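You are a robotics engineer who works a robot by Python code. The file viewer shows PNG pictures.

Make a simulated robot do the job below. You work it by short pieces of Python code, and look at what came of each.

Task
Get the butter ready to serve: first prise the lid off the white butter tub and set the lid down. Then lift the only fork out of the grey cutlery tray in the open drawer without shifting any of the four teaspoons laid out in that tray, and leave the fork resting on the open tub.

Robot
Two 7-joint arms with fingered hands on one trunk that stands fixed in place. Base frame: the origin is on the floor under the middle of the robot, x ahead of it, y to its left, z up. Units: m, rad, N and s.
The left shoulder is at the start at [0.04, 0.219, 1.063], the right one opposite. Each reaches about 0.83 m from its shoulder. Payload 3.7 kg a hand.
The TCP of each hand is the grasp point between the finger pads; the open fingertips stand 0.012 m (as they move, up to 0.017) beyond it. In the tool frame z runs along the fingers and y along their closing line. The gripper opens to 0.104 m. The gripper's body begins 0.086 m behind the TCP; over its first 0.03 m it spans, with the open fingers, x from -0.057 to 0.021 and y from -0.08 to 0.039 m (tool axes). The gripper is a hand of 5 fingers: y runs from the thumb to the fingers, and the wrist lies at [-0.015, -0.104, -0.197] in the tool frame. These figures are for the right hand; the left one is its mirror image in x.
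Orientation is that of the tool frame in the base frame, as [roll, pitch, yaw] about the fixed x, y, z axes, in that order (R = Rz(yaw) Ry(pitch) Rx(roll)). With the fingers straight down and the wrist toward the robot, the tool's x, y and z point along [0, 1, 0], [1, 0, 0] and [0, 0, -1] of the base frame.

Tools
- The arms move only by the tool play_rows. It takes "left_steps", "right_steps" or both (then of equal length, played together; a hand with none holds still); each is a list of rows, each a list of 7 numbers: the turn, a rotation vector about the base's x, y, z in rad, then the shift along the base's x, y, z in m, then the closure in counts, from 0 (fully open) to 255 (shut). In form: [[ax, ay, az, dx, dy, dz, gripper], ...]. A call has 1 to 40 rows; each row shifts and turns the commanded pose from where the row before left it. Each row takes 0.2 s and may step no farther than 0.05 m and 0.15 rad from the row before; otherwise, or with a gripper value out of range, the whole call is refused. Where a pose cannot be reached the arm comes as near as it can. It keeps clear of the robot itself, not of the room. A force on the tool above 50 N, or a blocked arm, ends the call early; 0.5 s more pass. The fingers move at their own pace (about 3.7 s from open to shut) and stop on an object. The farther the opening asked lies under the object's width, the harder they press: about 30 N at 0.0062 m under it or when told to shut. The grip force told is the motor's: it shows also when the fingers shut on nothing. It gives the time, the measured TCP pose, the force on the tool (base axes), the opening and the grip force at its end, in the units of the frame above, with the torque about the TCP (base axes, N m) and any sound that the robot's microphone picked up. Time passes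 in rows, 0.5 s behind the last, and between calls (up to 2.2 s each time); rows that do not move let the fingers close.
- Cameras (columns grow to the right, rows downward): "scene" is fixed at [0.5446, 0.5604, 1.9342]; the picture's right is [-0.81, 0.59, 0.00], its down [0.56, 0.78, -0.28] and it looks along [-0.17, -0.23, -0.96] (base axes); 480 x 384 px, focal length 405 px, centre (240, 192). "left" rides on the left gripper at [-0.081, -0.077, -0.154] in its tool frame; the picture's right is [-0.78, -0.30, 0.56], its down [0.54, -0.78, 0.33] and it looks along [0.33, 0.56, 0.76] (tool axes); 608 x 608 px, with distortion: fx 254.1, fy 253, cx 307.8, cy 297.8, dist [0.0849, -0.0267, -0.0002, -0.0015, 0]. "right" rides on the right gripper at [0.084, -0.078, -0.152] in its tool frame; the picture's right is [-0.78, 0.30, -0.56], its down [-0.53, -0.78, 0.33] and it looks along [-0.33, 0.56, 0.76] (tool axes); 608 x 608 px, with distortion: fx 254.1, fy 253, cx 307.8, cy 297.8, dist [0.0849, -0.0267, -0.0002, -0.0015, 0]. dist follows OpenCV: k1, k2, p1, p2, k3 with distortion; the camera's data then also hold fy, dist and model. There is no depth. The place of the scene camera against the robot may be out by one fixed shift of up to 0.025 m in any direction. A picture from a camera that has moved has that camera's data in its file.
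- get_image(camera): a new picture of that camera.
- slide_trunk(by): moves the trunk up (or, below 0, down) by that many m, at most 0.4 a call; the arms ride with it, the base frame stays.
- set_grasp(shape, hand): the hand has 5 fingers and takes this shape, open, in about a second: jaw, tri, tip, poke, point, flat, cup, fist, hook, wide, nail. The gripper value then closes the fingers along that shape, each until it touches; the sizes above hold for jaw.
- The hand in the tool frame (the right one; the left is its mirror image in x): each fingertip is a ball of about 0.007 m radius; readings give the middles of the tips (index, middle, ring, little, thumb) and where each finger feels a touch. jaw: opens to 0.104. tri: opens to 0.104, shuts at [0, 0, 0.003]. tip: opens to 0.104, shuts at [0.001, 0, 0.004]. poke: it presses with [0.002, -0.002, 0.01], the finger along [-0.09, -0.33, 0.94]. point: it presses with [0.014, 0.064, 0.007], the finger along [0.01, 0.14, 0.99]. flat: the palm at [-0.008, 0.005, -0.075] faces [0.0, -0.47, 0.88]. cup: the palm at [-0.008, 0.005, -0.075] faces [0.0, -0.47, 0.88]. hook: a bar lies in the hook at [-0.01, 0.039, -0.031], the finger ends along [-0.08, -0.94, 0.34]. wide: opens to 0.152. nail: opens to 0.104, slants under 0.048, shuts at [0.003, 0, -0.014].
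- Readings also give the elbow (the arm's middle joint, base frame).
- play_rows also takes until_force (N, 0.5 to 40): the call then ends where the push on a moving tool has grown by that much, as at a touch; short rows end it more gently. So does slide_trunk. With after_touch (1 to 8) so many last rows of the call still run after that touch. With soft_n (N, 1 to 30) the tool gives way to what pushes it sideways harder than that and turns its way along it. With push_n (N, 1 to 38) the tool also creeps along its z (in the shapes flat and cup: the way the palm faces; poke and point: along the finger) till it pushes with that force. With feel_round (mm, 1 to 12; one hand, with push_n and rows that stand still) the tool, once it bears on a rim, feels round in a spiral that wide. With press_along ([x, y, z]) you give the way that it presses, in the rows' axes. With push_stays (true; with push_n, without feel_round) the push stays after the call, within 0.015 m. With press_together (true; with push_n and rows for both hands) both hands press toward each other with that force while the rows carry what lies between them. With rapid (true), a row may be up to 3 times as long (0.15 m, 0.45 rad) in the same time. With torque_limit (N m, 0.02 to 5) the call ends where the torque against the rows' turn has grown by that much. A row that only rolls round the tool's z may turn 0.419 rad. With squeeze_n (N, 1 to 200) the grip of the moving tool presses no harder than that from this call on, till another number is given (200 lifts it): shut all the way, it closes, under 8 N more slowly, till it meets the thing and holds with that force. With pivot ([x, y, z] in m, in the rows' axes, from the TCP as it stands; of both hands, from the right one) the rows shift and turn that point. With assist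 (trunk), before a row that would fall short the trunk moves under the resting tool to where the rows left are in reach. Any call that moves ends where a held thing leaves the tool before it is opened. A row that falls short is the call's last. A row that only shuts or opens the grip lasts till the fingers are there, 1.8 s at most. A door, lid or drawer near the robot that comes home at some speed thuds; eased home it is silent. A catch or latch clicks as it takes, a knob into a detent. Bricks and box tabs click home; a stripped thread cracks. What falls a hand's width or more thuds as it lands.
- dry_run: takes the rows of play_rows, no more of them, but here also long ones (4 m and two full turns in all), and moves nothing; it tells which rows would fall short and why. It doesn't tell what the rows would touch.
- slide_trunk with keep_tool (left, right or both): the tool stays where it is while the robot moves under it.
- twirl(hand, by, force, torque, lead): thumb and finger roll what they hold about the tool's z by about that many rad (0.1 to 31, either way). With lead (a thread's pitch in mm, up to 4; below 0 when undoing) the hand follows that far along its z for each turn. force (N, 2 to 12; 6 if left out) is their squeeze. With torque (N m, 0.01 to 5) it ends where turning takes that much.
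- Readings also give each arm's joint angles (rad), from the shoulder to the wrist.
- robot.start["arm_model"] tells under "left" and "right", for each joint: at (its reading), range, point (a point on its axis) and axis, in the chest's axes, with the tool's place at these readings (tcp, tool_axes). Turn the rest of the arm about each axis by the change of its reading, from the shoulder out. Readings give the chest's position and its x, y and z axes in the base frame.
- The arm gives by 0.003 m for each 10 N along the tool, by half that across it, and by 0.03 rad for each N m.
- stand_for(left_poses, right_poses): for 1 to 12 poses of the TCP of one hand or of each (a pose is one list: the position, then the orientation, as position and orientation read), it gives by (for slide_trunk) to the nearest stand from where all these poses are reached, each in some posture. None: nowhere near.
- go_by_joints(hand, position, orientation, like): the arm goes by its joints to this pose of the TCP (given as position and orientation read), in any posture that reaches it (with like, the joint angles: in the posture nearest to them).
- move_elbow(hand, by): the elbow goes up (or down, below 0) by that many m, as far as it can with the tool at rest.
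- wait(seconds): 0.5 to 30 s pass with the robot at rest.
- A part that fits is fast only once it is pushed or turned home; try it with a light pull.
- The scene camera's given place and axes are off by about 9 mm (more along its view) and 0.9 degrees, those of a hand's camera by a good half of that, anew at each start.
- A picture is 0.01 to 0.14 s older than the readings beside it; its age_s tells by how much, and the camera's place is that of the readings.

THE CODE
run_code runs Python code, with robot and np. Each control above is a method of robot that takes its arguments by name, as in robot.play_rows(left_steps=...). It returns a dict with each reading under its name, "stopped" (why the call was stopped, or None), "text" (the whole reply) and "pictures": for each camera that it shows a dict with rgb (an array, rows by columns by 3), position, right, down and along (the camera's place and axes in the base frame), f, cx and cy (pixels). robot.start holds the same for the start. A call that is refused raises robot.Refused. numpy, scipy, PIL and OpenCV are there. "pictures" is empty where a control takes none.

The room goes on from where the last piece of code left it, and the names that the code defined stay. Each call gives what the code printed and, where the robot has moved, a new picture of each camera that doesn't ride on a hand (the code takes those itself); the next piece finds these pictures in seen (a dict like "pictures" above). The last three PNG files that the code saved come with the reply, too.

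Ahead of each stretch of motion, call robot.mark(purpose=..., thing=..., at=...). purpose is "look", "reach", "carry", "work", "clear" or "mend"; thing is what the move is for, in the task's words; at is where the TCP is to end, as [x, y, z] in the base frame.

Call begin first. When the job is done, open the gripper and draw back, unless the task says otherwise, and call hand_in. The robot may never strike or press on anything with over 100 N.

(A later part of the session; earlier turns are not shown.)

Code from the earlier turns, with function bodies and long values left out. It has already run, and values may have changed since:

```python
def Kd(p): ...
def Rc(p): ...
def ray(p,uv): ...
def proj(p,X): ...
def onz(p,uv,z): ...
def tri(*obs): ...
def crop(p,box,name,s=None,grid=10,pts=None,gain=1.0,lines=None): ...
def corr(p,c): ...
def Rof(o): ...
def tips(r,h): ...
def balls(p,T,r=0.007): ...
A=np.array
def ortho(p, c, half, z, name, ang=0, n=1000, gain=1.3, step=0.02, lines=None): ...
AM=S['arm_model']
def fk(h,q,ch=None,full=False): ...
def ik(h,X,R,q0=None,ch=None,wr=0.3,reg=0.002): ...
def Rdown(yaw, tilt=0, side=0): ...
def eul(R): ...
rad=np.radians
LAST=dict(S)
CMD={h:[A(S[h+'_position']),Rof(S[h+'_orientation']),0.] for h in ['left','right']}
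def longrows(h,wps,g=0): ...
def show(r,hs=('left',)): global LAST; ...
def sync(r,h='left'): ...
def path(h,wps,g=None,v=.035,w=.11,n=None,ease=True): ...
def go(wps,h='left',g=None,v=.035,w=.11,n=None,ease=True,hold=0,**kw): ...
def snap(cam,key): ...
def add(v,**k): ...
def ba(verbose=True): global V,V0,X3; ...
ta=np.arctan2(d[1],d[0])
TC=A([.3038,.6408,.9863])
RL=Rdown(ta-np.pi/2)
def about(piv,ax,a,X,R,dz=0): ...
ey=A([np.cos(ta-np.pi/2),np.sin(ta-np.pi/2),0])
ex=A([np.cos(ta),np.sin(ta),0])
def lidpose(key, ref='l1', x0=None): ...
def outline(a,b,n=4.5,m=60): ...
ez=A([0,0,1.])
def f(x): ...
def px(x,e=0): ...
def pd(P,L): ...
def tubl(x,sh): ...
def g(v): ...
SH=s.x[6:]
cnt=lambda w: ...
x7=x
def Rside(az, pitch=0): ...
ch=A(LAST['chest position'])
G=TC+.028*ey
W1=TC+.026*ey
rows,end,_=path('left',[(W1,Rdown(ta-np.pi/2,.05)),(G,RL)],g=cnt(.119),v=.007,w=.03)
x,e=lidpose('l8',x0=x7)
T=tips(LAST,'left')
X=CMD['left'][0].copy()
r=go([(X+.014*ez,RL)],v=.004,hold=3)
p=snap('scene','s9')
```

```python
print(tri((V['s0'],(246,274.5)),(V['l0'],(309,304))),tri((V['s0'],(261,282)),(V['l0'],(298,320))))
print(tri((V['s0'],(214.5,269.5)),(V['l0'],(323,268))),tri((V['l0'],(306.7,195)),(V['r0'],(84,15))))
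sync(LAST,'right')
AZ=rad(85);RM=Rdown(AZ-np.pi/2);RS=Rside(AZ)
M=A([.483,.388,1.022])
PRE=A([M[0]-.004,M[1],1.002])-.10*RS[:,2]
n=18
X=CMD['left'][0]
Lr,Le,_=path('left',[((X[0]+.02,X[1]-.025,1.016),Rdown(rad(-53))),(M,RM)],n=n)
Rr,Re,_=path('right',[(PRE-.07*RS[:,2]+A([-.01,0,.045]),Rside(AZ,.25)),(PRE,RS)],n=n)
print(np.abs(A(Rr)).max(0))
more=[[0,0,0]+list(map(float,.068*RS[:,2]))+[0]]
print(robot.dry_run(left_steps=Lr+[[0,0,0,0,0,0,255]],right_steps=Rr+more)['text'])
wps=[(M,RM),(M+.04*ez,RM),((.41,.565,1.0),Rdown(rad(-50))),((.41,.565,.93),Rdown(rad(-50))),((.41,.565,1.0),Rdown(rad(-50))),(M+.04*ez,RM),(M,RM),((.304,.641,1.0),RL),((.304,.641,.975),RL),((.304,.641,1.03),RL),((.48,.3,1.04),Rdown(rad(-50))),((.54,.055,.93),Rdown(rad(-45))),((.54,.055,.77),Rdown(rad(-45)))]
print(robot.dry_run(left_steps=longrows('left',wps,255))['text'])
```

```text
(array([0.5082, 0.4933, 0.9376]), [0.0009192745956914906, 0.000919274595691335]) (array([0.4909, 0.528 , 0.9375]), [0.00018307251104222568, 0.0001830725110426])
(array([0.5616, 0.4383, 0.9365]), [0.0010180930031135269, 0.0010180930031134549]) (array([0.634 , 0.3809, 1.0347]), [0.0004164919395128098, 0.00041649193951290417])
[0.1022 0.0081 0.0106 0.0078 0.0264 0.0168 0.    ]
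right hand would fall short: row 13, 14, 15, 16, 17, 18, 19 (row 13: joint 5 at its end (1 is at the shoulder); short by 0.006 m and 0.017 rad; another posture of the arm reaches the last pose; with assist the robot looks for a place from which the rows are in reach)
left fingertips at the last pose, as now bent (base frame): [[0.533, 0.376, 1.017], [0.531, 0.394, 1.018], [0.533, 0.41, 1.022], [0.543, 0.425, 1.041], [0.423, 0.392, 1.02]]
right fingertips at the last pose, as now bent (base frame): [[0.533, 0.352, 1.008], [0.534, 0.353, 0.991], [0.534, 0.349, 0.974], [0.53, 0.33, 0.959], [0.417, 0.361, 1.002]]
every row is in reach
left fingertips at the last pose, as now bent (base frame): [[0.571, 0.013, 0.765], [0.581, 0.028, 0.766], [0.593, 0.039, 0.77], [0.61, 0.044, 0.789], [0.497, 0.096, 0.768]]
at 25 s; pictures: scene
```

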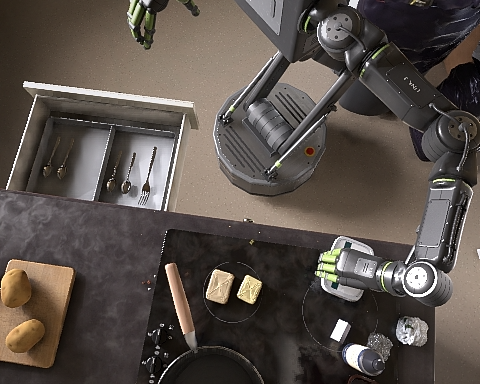

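```python
ch=A(LAST['chest position'])
for Mx in [(.483,.388),(.505,.365)]:
  for az in [68,78,88,98]:
    R=Rside(rad(az));X=A([Mx[0]-.004,Mx[1],1.0])-.033*R[:,2]
    for q0 in [A([1.8,-.3,-2,.9,-2.5,.5,0]),A([1.3,-.3,-1.5,.9,-1.5,0,-1.5])]:
        q,e=ik('right',X,R,q0,ch);print(Mx,az,q.round(2),round(e,3),fk('right',q,ch,True)[2][3].round(2))
    for name,pre in [('direct',[]),('low first',[(X-.16*R[:,2]+A([0,0,.03]),Rside(rad(az),.6))]),('turn first',[(X-.16*R[:,2]+A([0,0,.12]),Rside(rad(az),0))]),('right',[(X-.14*R[:,2]+A([0,0,.04]),Rside(rad(az-25),.3))]),('left',[(X-.14*R[:,2]+A([0,0,.04]),Rside(rad(az+25),.3))])]:
        Rr=longrows('right',pre+[(X-.065*R[:,2],R),(X,R)])
        print('   ',name,robot.dry_run(right_steps=Rr)['text'].split('\n')[0][:140])
```

```text
(0.483, 0.388) 68 [ 1.76 -0.39 -2.06  1.45 -2.85  1.13  0.45] 0.088 [ 0.32 -0.08  1.22]
(0.483, 0.388) 68 [ 1.07 -0.39 -1.72  1.16 -0.52 -1.07 -2.99] 0.001 [ 0.29 -0.08  1.03]
    direct right hand would fall short: row 1, 2 (row 1: the arm would meet the robot's body; short by 0.062 m and 0.262 rad; the last pose is in reach
    low first right hand would fall short: row 2, 3 (row 2: the arm would meet the robot's body; short by 0.042 m and 0.262 rad; the last pose is in reach
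    turn first right hand would fall short: row 1, 2, 3 (row 1: the arm would meet the robot's body; short by 0.003 m and 0.017 rad; the last pose is in re
    right right hand would fall short: row 2, 3 (row 2: joint 2, 5 at its end (1 is at the shoulder); short by 0.051 m and 0.314 rad; the last pose is
    left right hand would fall short: row 1, 2, 3 (row 1: joint 5 at its end (1 is at the shoulder); short by 0.018 m and 0.07 rad; the last pose is 
(0.483, 0.388) 78 [ 1.79 -0.39 -2.08  1.4  -2.85  0.94  0.44] 0.092 [ 0.32 -0.08  1.22]
(0.483, 0.388) 78 [ 1.22 -0.32 -1.85  1.19 -0.47 -0.91 -2.8 ] 0.0 [ 0.32 -0.1   1.07]
    direct right hand would fall short: row 1, 2 (row 1: joint 5 at its end (1 is at the shoulder); short by 0.101 m and 0.436 rad; another posture of 
    low first right hand would fall short: row 2, 3 (row 2: joint 5 at its end (1 is at the shoulder); short by 0.08 m and 0.489 rad; another posture of t
    turn first right hand would fall short: row 1, 2, 3 (row 1: joint 5 at its end (1 is at the shoulder); short by 0.041 m and 0.297 rad; another posture 
    right right hand would fall short: row 2, 3 (row 2: joint 2, 5 at its end (1 is at the shoulder); short by 0.049 m and 0.297 rad; another posture 
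    left right hand would fall short: row 2, 3 (row 2: the arm would meet the robot's body; short by 0.047 m and 0.279 rad; another posture of the ar
(0.483, 0.388) 88 [ 0.54 -0.39 -0.82  1.16 -2.85  0.22 -1.7 ] 0.02 [ 0.2  -0.08  0.93]
(0.483, 0.388) 88 [ 1.32 -0.28 -1.94  1.16 -0.58 -0.7  -2.56] 0.0 [ 0.33 -0.11  1.09]
    direct right hand would fall short: row 1, 2 (row 1: joint 5 at its end (1 is at the shoulder); short by 0.096 m and 0.384 rad; another posture of 
    low first right hand would fall short: row 2, 3 (row 2: joint 5 at its end (1 is at the shoulder); short by 0.074 m and 0.436 rad; another posture of 
    turn first right hand would fall short: row 2, 3 (row 2: the arm would meet the robot's body; short by 0.094 m and 0.0 rad; another posture of the arm 
    right right hand would fall short: row 2, 3 (row 2: joint 5 at its end (1 is at the shoulder); short by 0.069 m and 0.436 rad; another posture of 
    left right hand would fall short: row 2, 3 (row 2: the arm would meet the robot's body; short by 0.011 m and 0.07 rad; another posture of the arm
(0.483, 0.388) 98 [ 0.81 -0.28 -1.11  1.05 -2.85  0.11 -1.26] 0.0 [ 0.26 -0.11  0.97]
(0.483, 0.388) 98 [ 1.28 -0.25 -1.86  1.05 -0.95 -0.44 -2.28] 0.0 [ 0.33 -0.12  1.08]
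    direct every row is in reach
    low first every row is in reach
    turn first every row is in reach
    right right hand would fall short: row 1, 2, 3 (row 1: joint 5 at its end (1 is at the shoulder); short by 0.031 m and 0.122 rad; another posture 
    left every row is in reach
(0.505, 0.365) 68 [ 1.78 -0.39 -2.12  1.44 -2.85  1.11  0.53] 0.078 [ 0.32 -0.08  1.22]
(0.505, 0.365) 68 [ 1.11 -0.32 -1.73  1.2  -0.5  -1.05 -2.96] 0.0 [ 0.3  -0.1   1.04]
    direct right hand would fall short: row 1, 2 (row 1: joint 5 at its end (1 is at the shoulder); short by 0.067 m and 0.297 rad; another posture of 
    low first right hand would fall short: row 2, 3 (row 2: the arm would meet the robot's body; short by 0.044 m and 0.279 rad; another posture of the ar
    turn first right hand would fall short: row 1, 2, 3 (row 1: the arm would meet the robot's body; short by 0.018 m and 0.14 rad; another posture of the 
    right right hand would fall short: row 2, 3 (row 2: joint 2, 5 at its end (1 is at the shoulder); short by 0.036 m and 0.227 rad; another posture 
    left right hand would fall short: row 2, 3 (row 2: joint 5 at its end (1 is at the shoulder); short by 0.081 m and 0.506 rad; another posture of 
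(0.505, 0.365) 78 [ 1.83 -0.39 -2.15  1.39 -2.85  0.93  0.53] 0.089 [ 0.32 -0.08  1.23]
(0.505, 0.365) 78 [ 1.27 -0.26 -1.88  1.22 -0.47 -0.88 -2.74] 0.0 [ 0.33 -0.12  1.08]
    direct right hand would fall short: row 1, 2 (row 1: joint 5 at its end (1 is at the shoulder); short by 0.103 m and 0.454 rad; another posture of 
    low first right hand would fall short: row 2, 3 (row 2: joint 5 at its end (1 is at the shoulder); short by 0.083 m and 0.506 rad; another posture of 
    turn first right hand would fall short: row 1, 2, 3 (row 1: joint 5 at its end (1 is at the shoulder); short by 0.039 m and 0.279 rad; another posture 
    right right hand would fall short: row 2, 3 (row 2: joint 2, 5 at its end (1 is at the shoulder); short by 0.049 m and 0.297 rad; another posture 
    left right hand would fall short: row 2, 3 (row 2: the arm would meet the robot's body; short by 0.036 m and 0.227 rad; another posture of the ar
(0.505, 0.365) 88 [ 0.54 -0.39 -0.76  1.17 -2.85  0.24 -1.73] 0.004 [ 0.2  -0.08  0.93]
(0.505, 0.365) 88 [ 1.34 -0.22 -1.94  1.17 -0.63 -0.67 -2.5 ] 0.0 [ 0.34 -0.13  1.09]
    direct right hand would fall short: row 1, 2 (row 1: joint 5 at its end (1 is at the shoulder); short by 0.086 m and 0.349 rad; another posture of 
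    low first right hand would fall short: row 2, 3 (row 2: the arm would meet the robot's body; short by 0.005 m and 0.035 rad; another posture of the ar
    turn first right hand would fall short: row 2, 3 (row 2: the arm would meet the robot's body; short by 0.004 m and 0.0 rad; another posture of the arm 
    right right hand would fall short: row 2, 3 (row 2: joint 5 at its end (1 is at the shoulder); short by 0.074 m and 0.471 rad; another posture of 
    left every row is in reach
(0.505, 0.365) 98 [ 0.88 -0.21 -1.17  1.05 -2.85  0.06 -1.14] 0.0 [ 0.28 -0.13  0.98]
(0.505, 0.365) 98 [ 1.26 -0.18 -1.8   1.05 -1.09 -0.37 -2.21] 0.0 [ 0.33 -0.14  1.07]
    direct every row is in reach
    low first every row is in reach
    turn first every row is in reach
    right right hand would fall short: row 1, 2, 3 (row 1: joint 5 at its end (1 is at the shoulder); short by 0.032 m and 0.14 rad; another posture o
    left every row is in reach
at 25 s; pictures: scene
```

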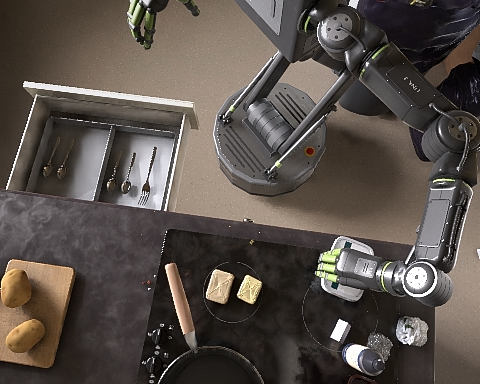

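```python
AZ=rad(98);RM=Rdown(AZ-np.pi/2);RS=Rside(AZ)
M=A([.492,.388,1.016])
PRE=A([M[0]-.004,M[1],.996])-.098*RS[:,2]
n=19
X=CMD['left'][0]
Lr,Le,_=path('left',[((X[0]+.025,X[1]-.03,1.011),Rdown(rad(-50))),(M,RM)],n=n)
Rr,Re,_=path('right',[(PRE-.06*RS[:,2]+A([-.03,0,.06]),Rside(AZ,.35)),(PRE,RS)],n=n)
more=[[0,0,0]+list(map(float,.066*RS[:,2]))+[0]]
dr=robot.dry_run(left_steps=Lr+[[0,0,0,0,0,0,255]],right_steps=Rr+more)['text'];print(dr)
if dr.startswith('every'):
    robot.mark(purpose='carry',thing='white butter tub',at=list(map(float,M)))
    r=robot.play_rows(left_steps=Lr,right_steps=Rr);CMD['left']=Le;CMD['right']=Re;show(r,('left','right'))
    p=snap('left','l10');crop(p,(200,200,608,608),'a.png',gain=1.4,grid=20)
    p=snap('right','r10');crop(p,(0,0,608,608),'b.png',s=2,grid=50,gain=1.4,lines=balls(p,np.r_[tips(r,'right'),tips(r,'left')]))
    snap('scene','s10')
```

```text
every row is in reach
left fingertips at the last pose, as now bent (base frame): [[0.543, 0.388, 1.011], [0.537, 0.405, 1.012], [0.536, 0.421, 1.016], [0.541, 0.438, 1.034], [0.432, 0.379, 1.014]]
right fingertips at the last pose, as now bent (base frame): [[0.548, 0.365, 1.002], [0.549, 0.366, 0.985], [0.55, 0.363, 0.968], [0.55, 0.343, 0.953], [0.433, 0.348, 0.996]]
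t 30.1 stopped None
   left_position: [0.4909, 0.3864, 1.0165]
   left_orientation: [-3.134, 0.003, 1.706]
   left_ft_force: [0.4, 0.5, -3.9]
   left_moment: [-0.03, -0.03, -0.02]
   left_opening: 0.0984
   left_grasp_force: 15.7
   left_shape: wide
   left_fingertips: [[-0.006, 0.0515, 0.0049], [0.0107, 0.0486, 0.0031], [0.0277, 0.0488, -0.0004], [0.0425, 0.0572, -0.0188], [0.0003, -0.0589, 0.002]]
   left_touch: [[-0.0058, 0.0428, -0.0051], [0.0109, 0.043, 0.002], [0.0266, 0.042, -0.0004], -, [-0.0003, -0.0526, -0.0045]]
   left_joint angles: [1.08, 1.293, -0.845, 1.915, 1.124, -1.353, 0.691]
   left_elbow: [0.1346, 0.5183, 1.1343]
   right_position: [0.5013, 0.2892, 0.9954]
   right_orientation: [-2.362, -1.568, 0.931]
   right_ft_force: [0.5, 0.2, 0.3]
   right_moment: [-0.02, 0.03, -0.02]
   right_opening: 0.1036
   right_grasp_force: 0.1
   right_shape: jaw
   right_fingertips: [[0.0057, 0.0571, 0.0022], [-0.0103, 0.059, 0.0036], [-0.0277, 0.0592, -0.0002], [-0.0424, 0.0571, -0.0191], [0.0002, -0.0586, 0.0016]]
   right_joint angles: [0.846, -0.065, -1.176, 1.243, -2.878, 0.108, -1.093]
   right_elbow: [0.2805, -0.1794, 0.9695]
   left joints allow a turn about the tool's z of: [3.142, -2.793]
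   right joints allow a turn about the tool's z of: [1.92, -0.873]
   trunk travel left (down, up): [-0.41, 0.062]
   chest position: [0.0021, 0.0032, 1.1731]
at 30 s; pictures: scene, a.png, b.png
```

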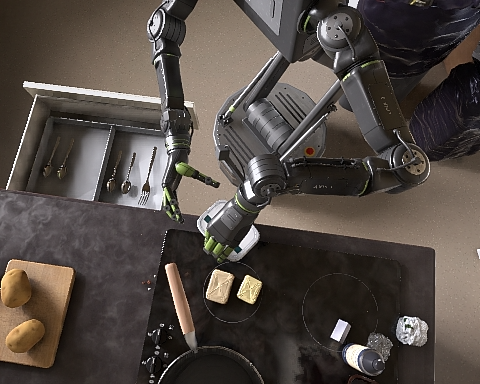

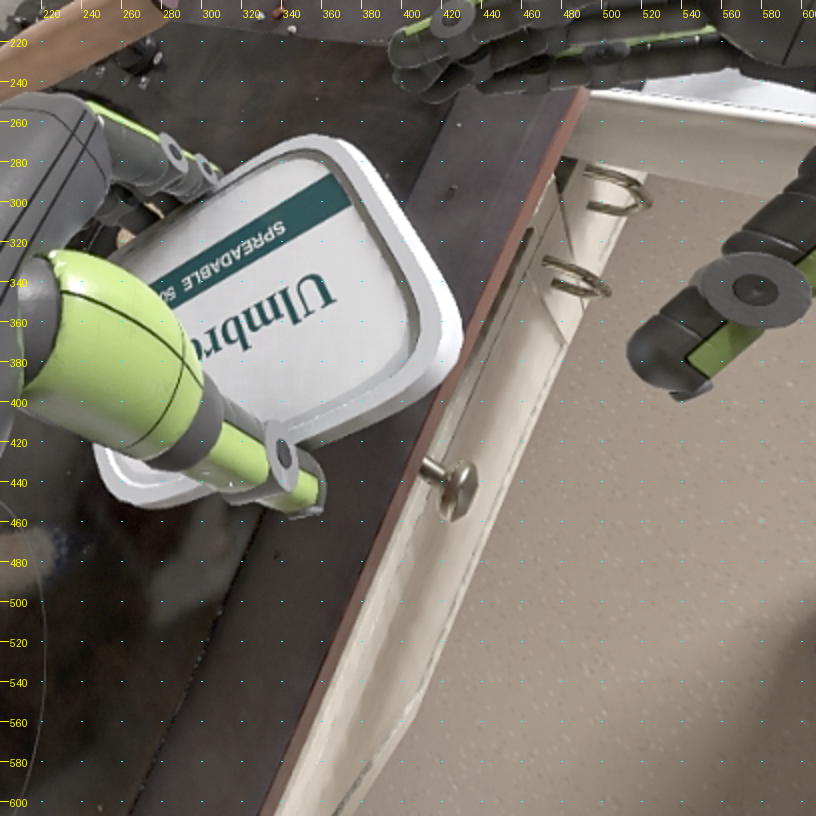

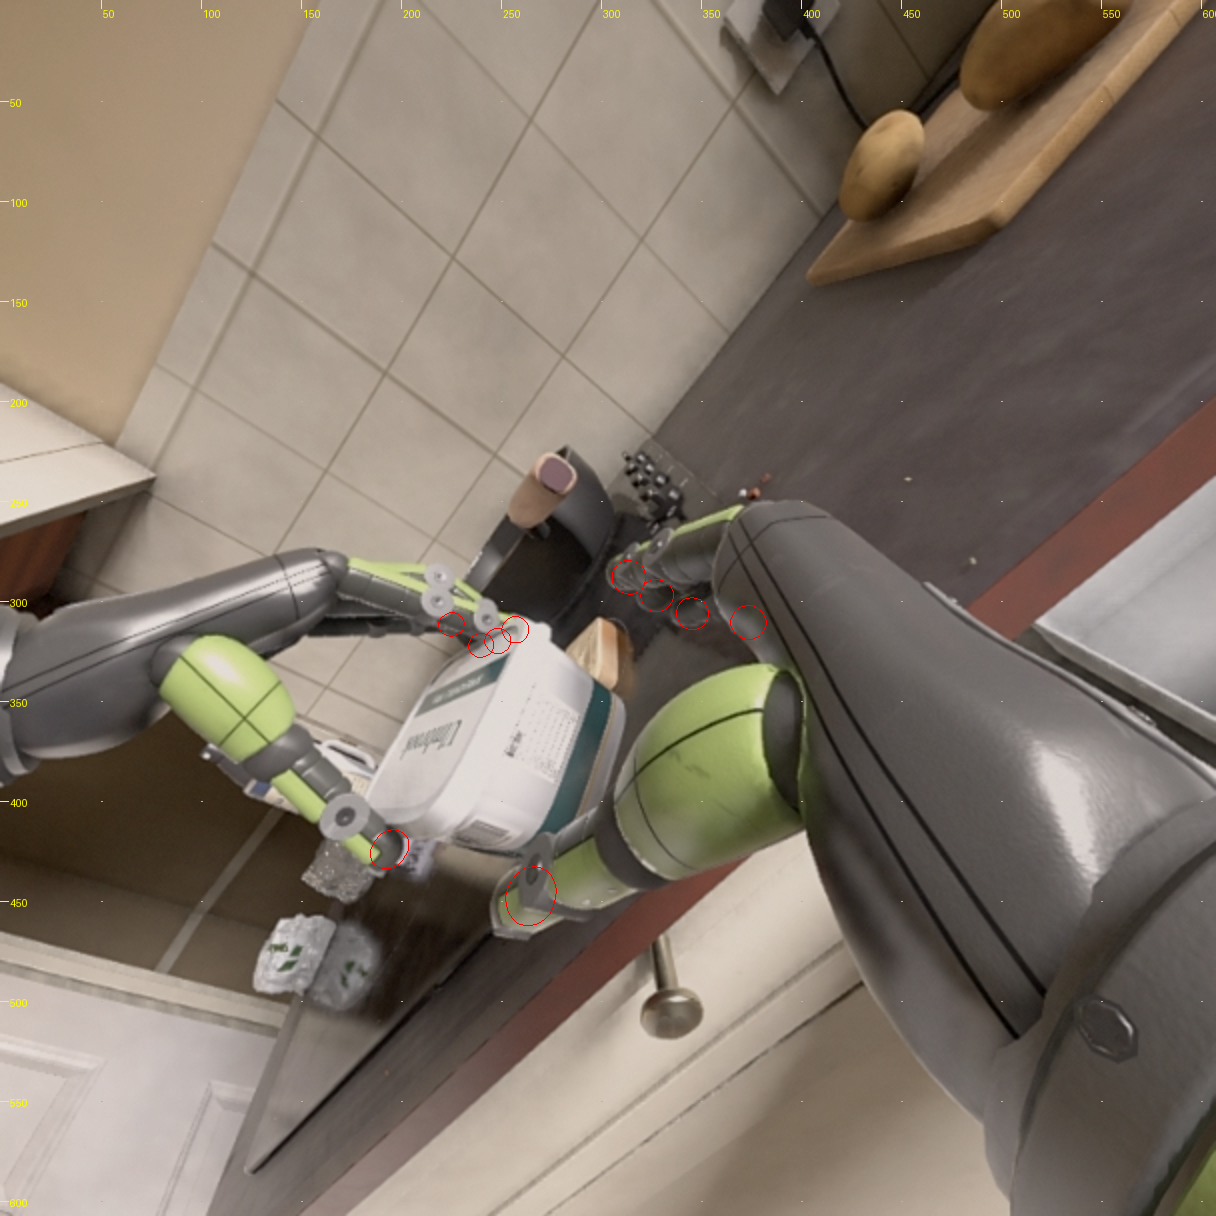

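```python
def tubw(c,R,sh=None,m=100):
    sh=SH if sh is None else sh
    return [np.c_[outline(a,b,sh[9],m),np.full(m,z)]@R.T+c for a,b,z in sh[:9].reshape(3,3)]
RLm=Rof(LAST['left_orientation']);XL=A(LAST['left_position'])
ct=XL+RLm@A([.004,-.0045,-.0057]);Rt=RLm@np.diag([1,-1,-1])
L=tubw(ct,Rt)
crop(V['r10'],(160,270,340,450),'a.png',lines=[proj(V['r10'],l) for l in L],gain=.7)
crop(V['l10'],(230,150,608,470),'b.png',grid=20,lines=[proj(V['l10'],l) for l in L[:2]]+balls(V['l10'],tips(LAST,'right')),gain=1.3)
Xr=A(LAST['right_position'])
ortho(V['s10'],Xr,.15,Xr[2]+.005,'c.png',AZ,step=.01,gain=1.7)
print((ct-Xr)@RS)
```

```text
[ 0.0268 -0.0012  0.1017]
at 30 s; pictures: a.png, b.png, c.png
```

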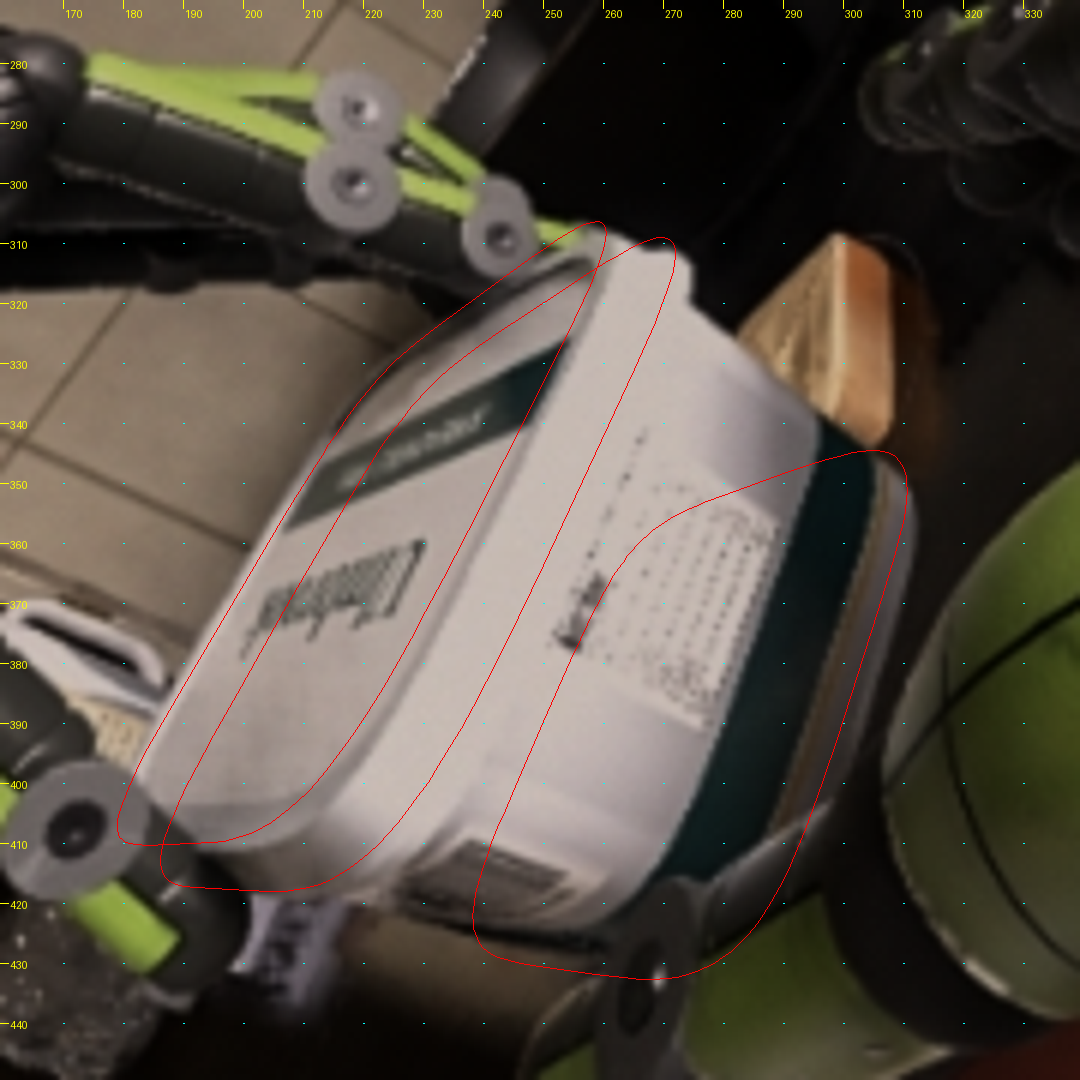

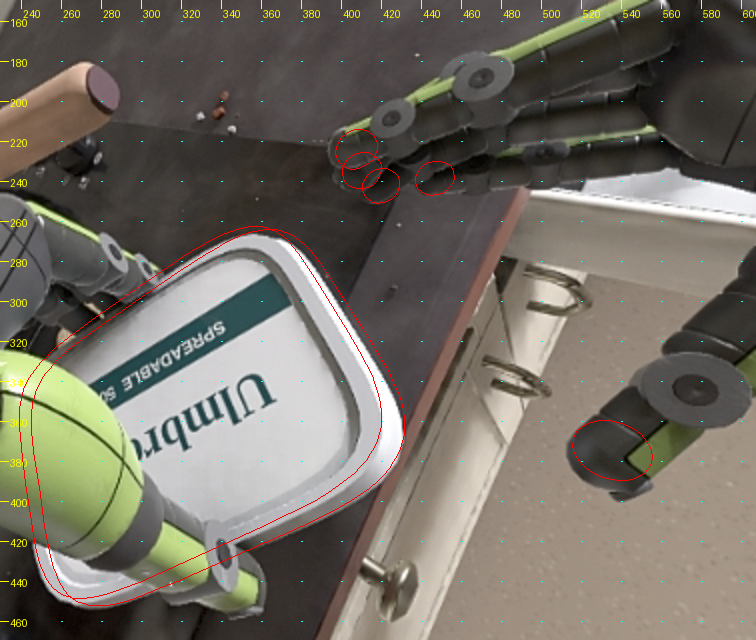

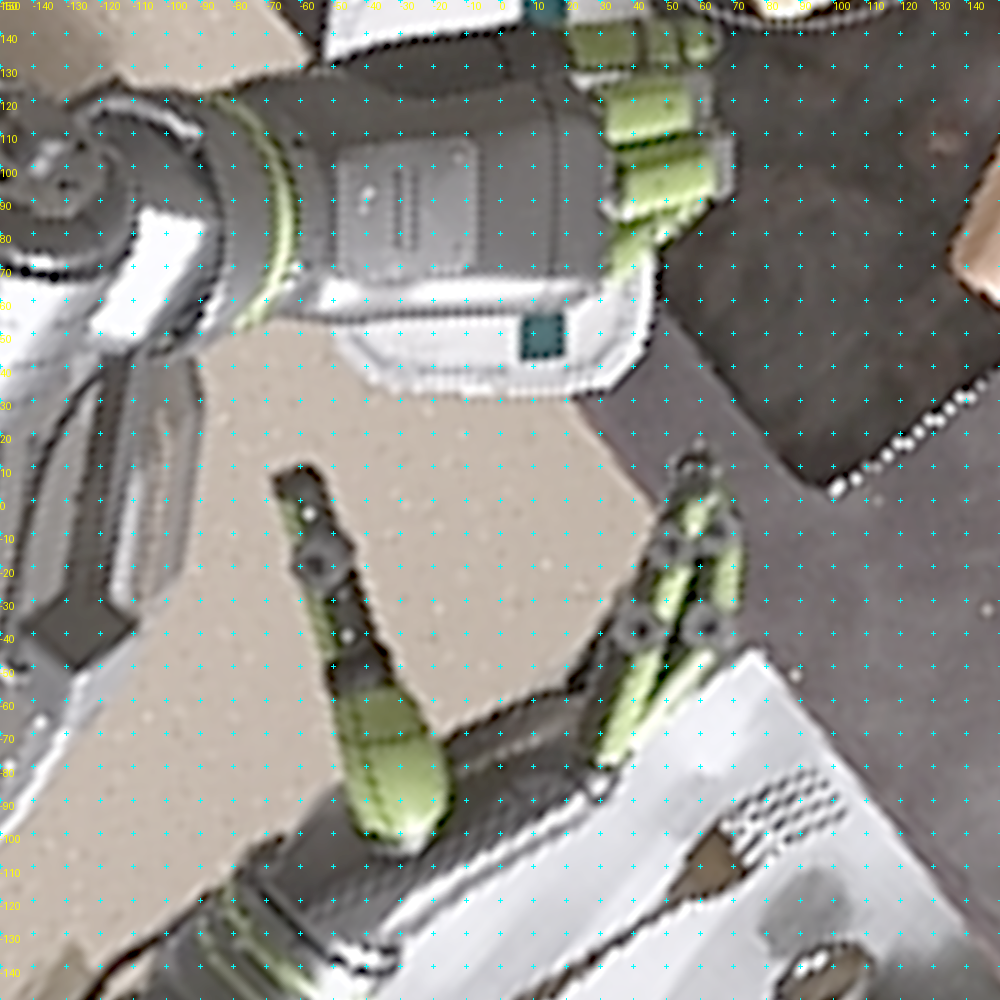

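```python
GR=CMD['right'][0]+RS@A([-.001,-.001,.068])
robot.mark(purpose='reach',thing='white butter tub',at=list(map(float,GR)))
r=go([(GR,RS)],h='right',v=.015)
if not r['stopped'] and 'right_touch' not in r and np.linalg.norm(A(r['right_position'])-GR)<.005:
    r=robot.play_rows(right_steps=[[0,0,0,0,0,0,255]]*2,squeeze_n=20);CMD['right'][2]=255;show(r,('left','right'))
p=snap('left','l11');crop(p,(230,200,530,500),'a.png',gain=1.4,grid=20)
p=snap('right','r11');crop(p,(160,230,420,490),'b.png',grid=20,gain=1)
p=snap('scene','s11');crop(p,(165,175,285,290),'c.png',gain=1.4)
```

```text
t 32.1 stopped None
   left_position: [0.4909, 0.3865, 1.0165]
   left_orientation: [-3.134, 0.003, 1.706]
   left_ft_force: [-0.2, -0.4, -3.5]
   left_moment: [0.01, -0.03, -0.02]
   left_opening: 0.0983
   left_grasp_force: 16.2
   left_shape: wide
   left_fingertips: [[-0.0055, 0.051, 0.0044], [0.0107, 0.0468, 0.0048], [0.0283, 0.0483, 0.0002], [0.0425, 0.0572, -0.0188], [0.0003, -0.0589, 0.002]]
   left_touch: [[-0.0062, 0.0431, -0.0047], [0.012, 0.0433, 0.003], [0.0283, 0.0435, -0.0003], -, [-0.0001, -0.053, -0.004]]
   left_joint angles: [1.08, 1.292, -0.845, 1.915, 1.124, -1.354, 0.693]
   left_elbow: [0.1346, 0.5183, 1.1343]
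   right_position: [0.4894, 0.3552, 0.9955]
   right_orientation: [-2.362, -1.568, 0.931]
   right_ft_force: [0.7, 0.3, 0.5]
   right_moment: [0.01, 0.0, 0.05]
   right_opening: 0.1036
   right_grasp_force: 0.1
   right_shape: jaw
   right_fingertips: [[0.0057, 0.0571, 0.0022], [-0.0103, 0.059, 0.0036], [-0.0277, 0.0592, -0.0002], [-0.0424, 0.0571, -0.0191], [0.0002, -0.0586, 0.0016]]
   right_joint angles: [0.827, -0.288, -1.126, 1.012, -2.882, 0.077, -1.21]
   right_elbow: [0.2669, -0.1119, 0.9801]
   right joints allow a turn about the tool's z of: [0.873, 0.0]
   trunk travel left (down, up): [-0.41, 0.062]
   chest position: [0.0021, 0.0037, 1.1731]
t 33.7 stopped None
   left_position: [0.4912, 0.3867, 1.0166]
   left_orientation: [-3.134, 0.005, 1.706]
   left_ft_force: [1.4, -0.3, -2.7]
   left_mean force: [0.33, 0.13, -3.52]
   left_moment: [-0.02, -0.02, 0.02]
   left_opening: 0.0982
   left_grasp_force: 16.6
   left_shape: wide
   left_fingertips: [[-0.0055, 0.051, 0.0044], [0.0111, 0.047, 0.0047], [0.027, 0.0477, -0.0006], [0.0425, 0.0572, -0.0188], [0.0006, -0.0605, 0.0027]]
   left_touch: [[-0.0055, 0.0433, -0.0053], [0.0109, 0.0436, 0.0017], [0.0264, 0.0437, -0.0005], -, [-0.0001, -0.0529, -0.0038]]
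   left_joint angles: [1.08, 1.292, -0.845, 1.915, 1.124, -1.354, 0.693]
   left_elbow: [0.1346, 0.5183, 1.1343]
   right_position: [0.489, 0.3564, 0.9941]
   right_orientation: [-2.362, -1.568, 0.931]
   right_ft_force: [-1.4, 0.5, -0.4]
   right_mean force: [-0.22, 0.12, 0.13]
   right_moment: [0.02, -0.03, 0.03]
   right_opening: 0.0788
   right_grasp_force: 20.0
   right_shape: jaw
   right_fingertips: [[0.0059, 0.0471, 0.0036], [-0.0109, 0.048, 0.004], [-0.0271, 0.0459, 0.0008], [-0.0432, 0.0445, -0.0125], [-0.0004, -0.0452, 0.0032]]
   right_touch: [[0.0068, 0.0434, 0.0052], [-0.0111, 0.0419, 0.0039], [-0.0272, 0.04, 0.0001], -, [0.0004, -0.0415, 0.0032]]
   right_joint angles: [0.827, -0.288, -1.127, 1.012, -2.882, 0.073, -1.21]
   right_elbow: [0.2669, -0.1119, 0.9801]
   right joints allow a turn about the tool's z of: [1.222, 0.0]
   trunk travel left (down, up): [-0.41, 0.062]
   chest position: [0.0021, 0.0037, 1.1731]
at 34 s; pictures: scene, a.png, b.png, c.png
```

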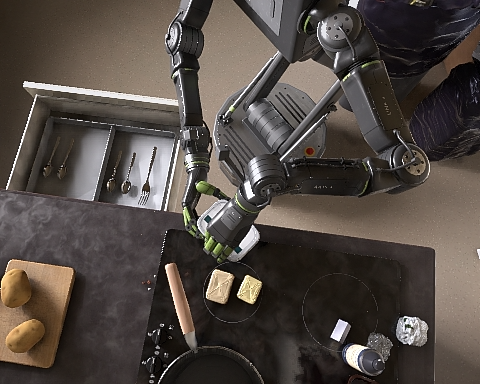

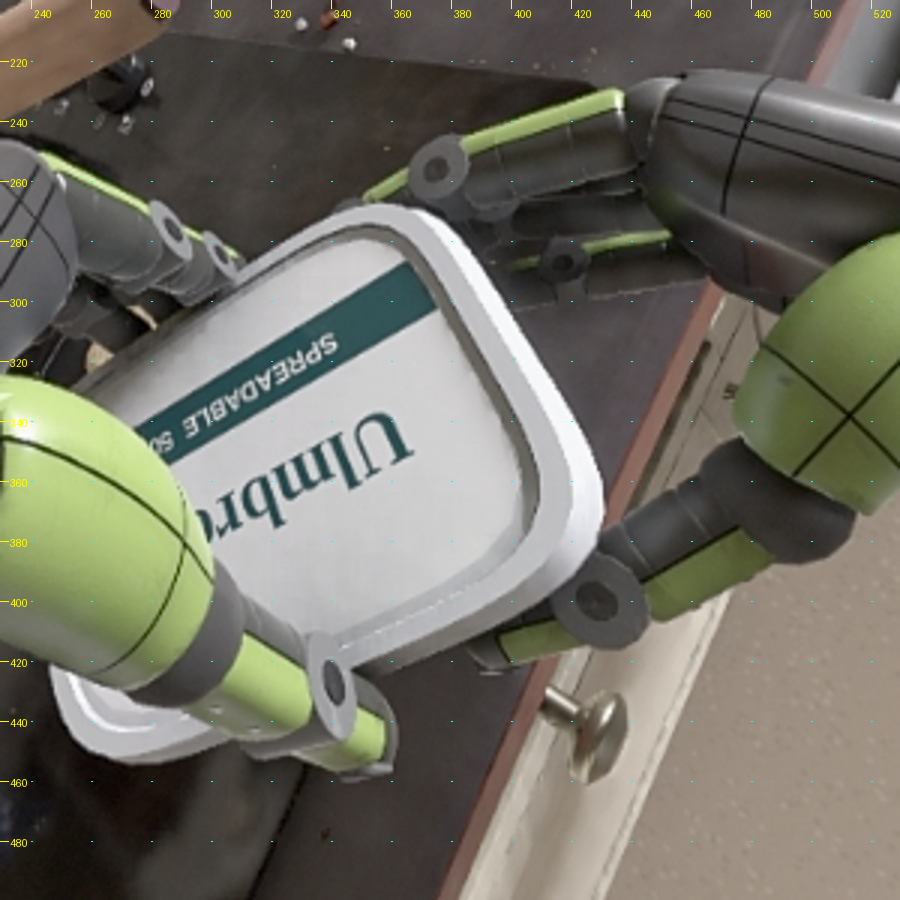

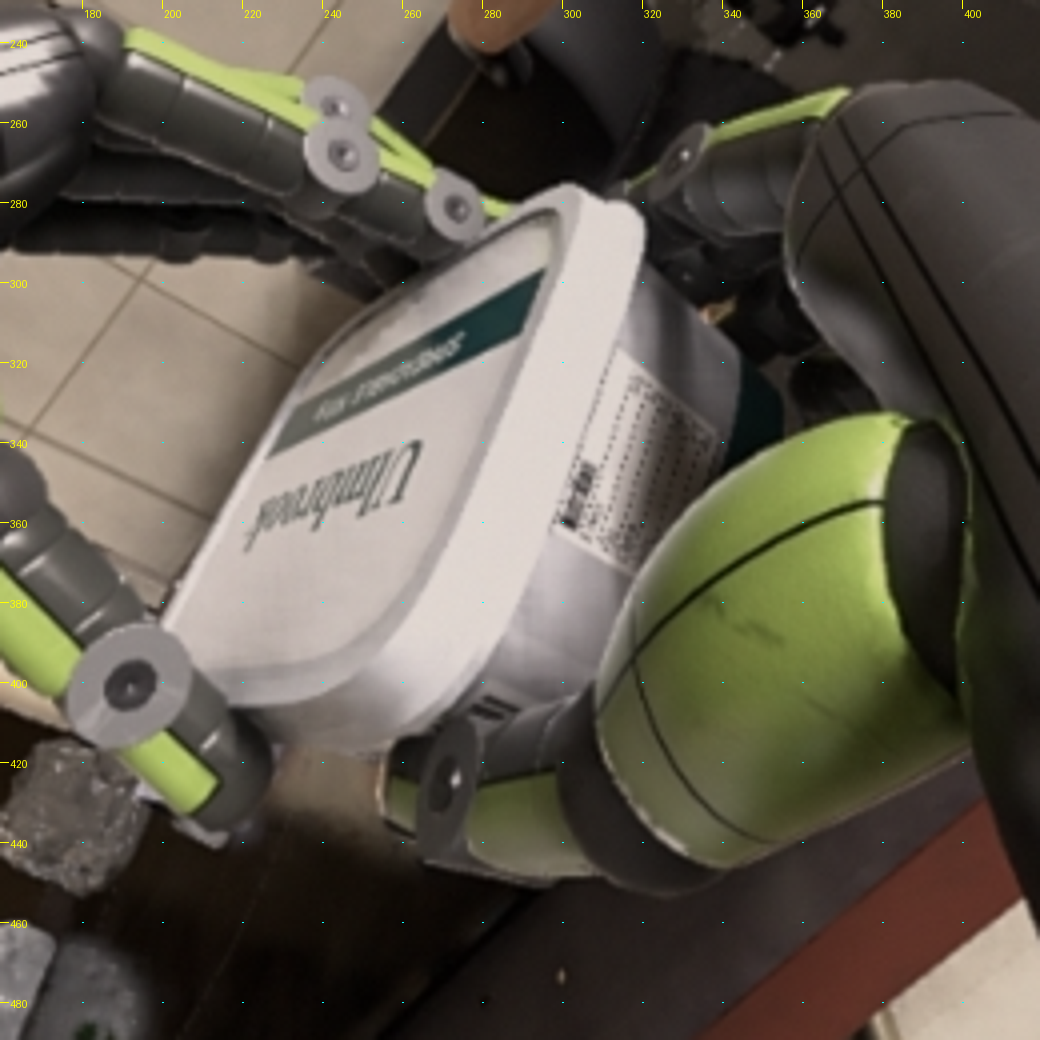

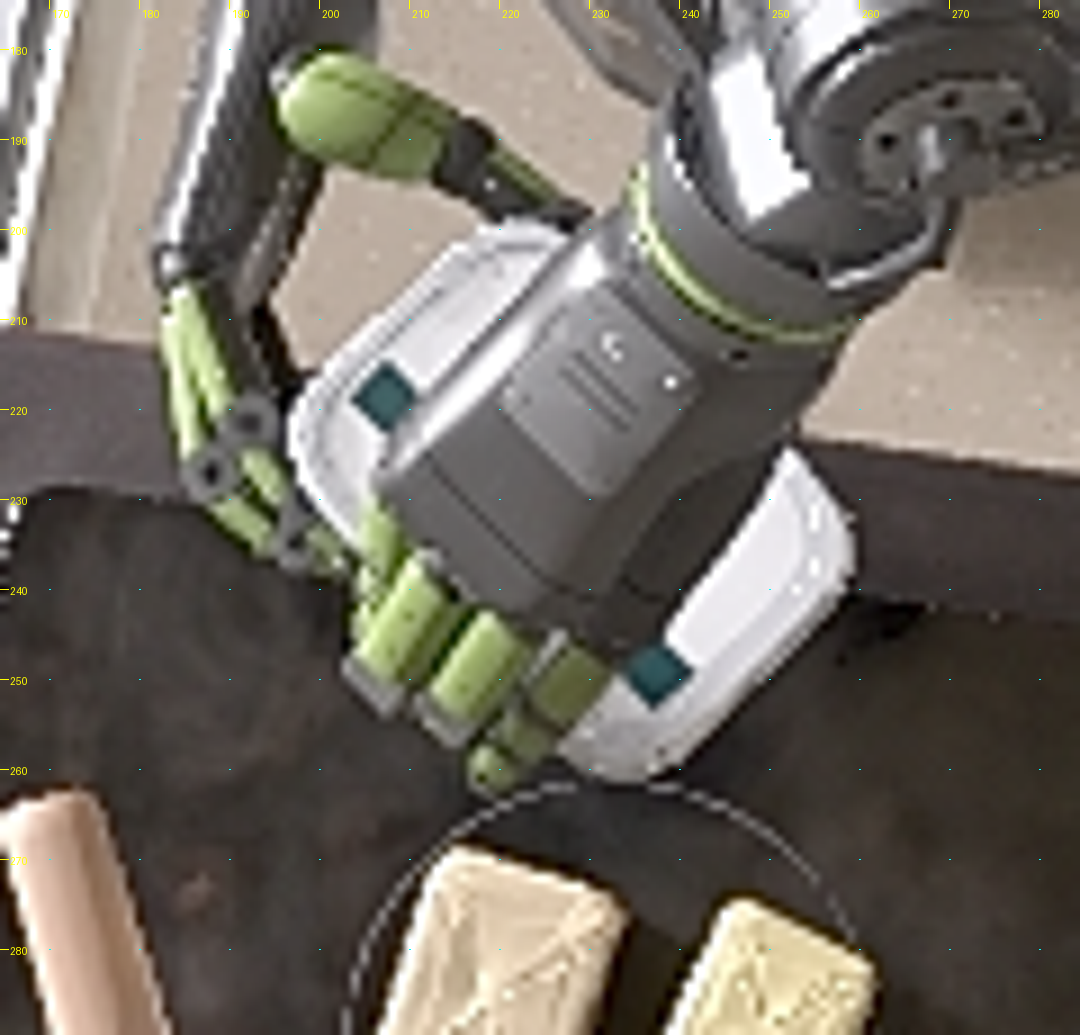

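```python
X,R,_=CMD['left'];XM,RMc=X.copy(),R.copy()
piv=X+R@A([0,-.053,0])
wps=[about(piv,-R[:,0],a,X,R,a*.03) for a in (.045,.09)]
robot.mark(purpose='work',thing='lid of the white butter tub',at=list(map(float,wps[-1][0])))
rows,end,_=path('left',wps,w=.02);rows+=[[0,0,0,0,0,0,255]]*2
r=robot.play_rows(left_steps=rows,right_steps=[[0,0,0,0,0,0,255]]*len(rows),squeeze_n=22);CMD['left']=end;show(r,('left','right'))
p=snap('left','l12');crop(p,(230,200,530,500),'a.png',gain=1.4,grid=20)
p=snap('right','r12');crop(p,(160,230,420,490),'b.png',grid=20,gain=1)
p=snap('scene','s12');crop(p,(165,175,285,290),'c.png',gain=1.4)
```

```text
t 36.4 stopped None
   left_position: [0.4907, 0.3884, 1.024]
   left_orientation: [3.061, 0.0, 1.708]
   left_ft_force: [0.2, -0.8, 0.4]
   left_mean force: [0.04, -0.08, -0.04]
   left_moment: [0.01, 0.03, 0.0]
   left_opening: 0.0986
   left_grasp_force: 21.5
   left_shape: wide
   left_fingertips: [[-0.0058, 0.051, 0.0051], [0.0111, 0.047, 0.0047], [0.0276, 0.0483, 0.001], [0.0425, 0.0572, -0.0188], [0.0006, -0.0587, 0.002]]
   left_touch: [[-0.0058, 0.0433, -0.0043], [0.0111, 0.0432, 0.003], [0.0272, 0.0428, 0.0009], -, [0.0002, -0.0535, -0.0046]]
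   left_joint angles: [1.051, 1.342, -0.834, 1.983, 1.07, -1.276, 0.744]
   left_elbow: [0.1229, 0.5241, 1.1419]
   right_position: [0.4888, 0.3564, 0.9953]
   right_orientation: [-2.866, -1.564, 1.436]
   right_ft_force: [0.6, -0.7, -0.8]
   right_mean force: [-0.03, -0.03, -0.3]
   right_moment: [-0.13, -0.01, 0.01]
   right_opening: 0.0789
   right_grasp_force: 21.7
   right_shape: jaw
   right_fingertips: [[0.0059, 0.0471, 0.0036], [-0.0118, 0.0468, 0.0035], [-0.0278, 0.0453, -0.0002], [-0.0432, 0.0445, -0.0125], [-0.0005, -0.0458, 0.0029]]
   right_touch: [[0.0057, 0.0423, 0.005], [-0.0111, 0.042, 0.0042], [-0.0267, 0.04, -0.0004], -, [-0.0001, -0.0407, 0.0028]]
   right_joint angles: [0.827, -0.288, -1.126, 1.018, -2.882, 0.084, -1.211]
   right_elbow: [0.2669, -0.1119, 0.9801]
   left joints allow a turn about the tool's z of: [3.316, -2.443]
   right joints allow a turn about the tool's z of: [1.222, 0.0]
   trunk travel left (down, up): [-0.41, 0.062]
   chest position: [0.0019, 0.0037, 1.1731]
   heard: pop
at 36 s; pictures: scene, a.png, b.png, c.png
```

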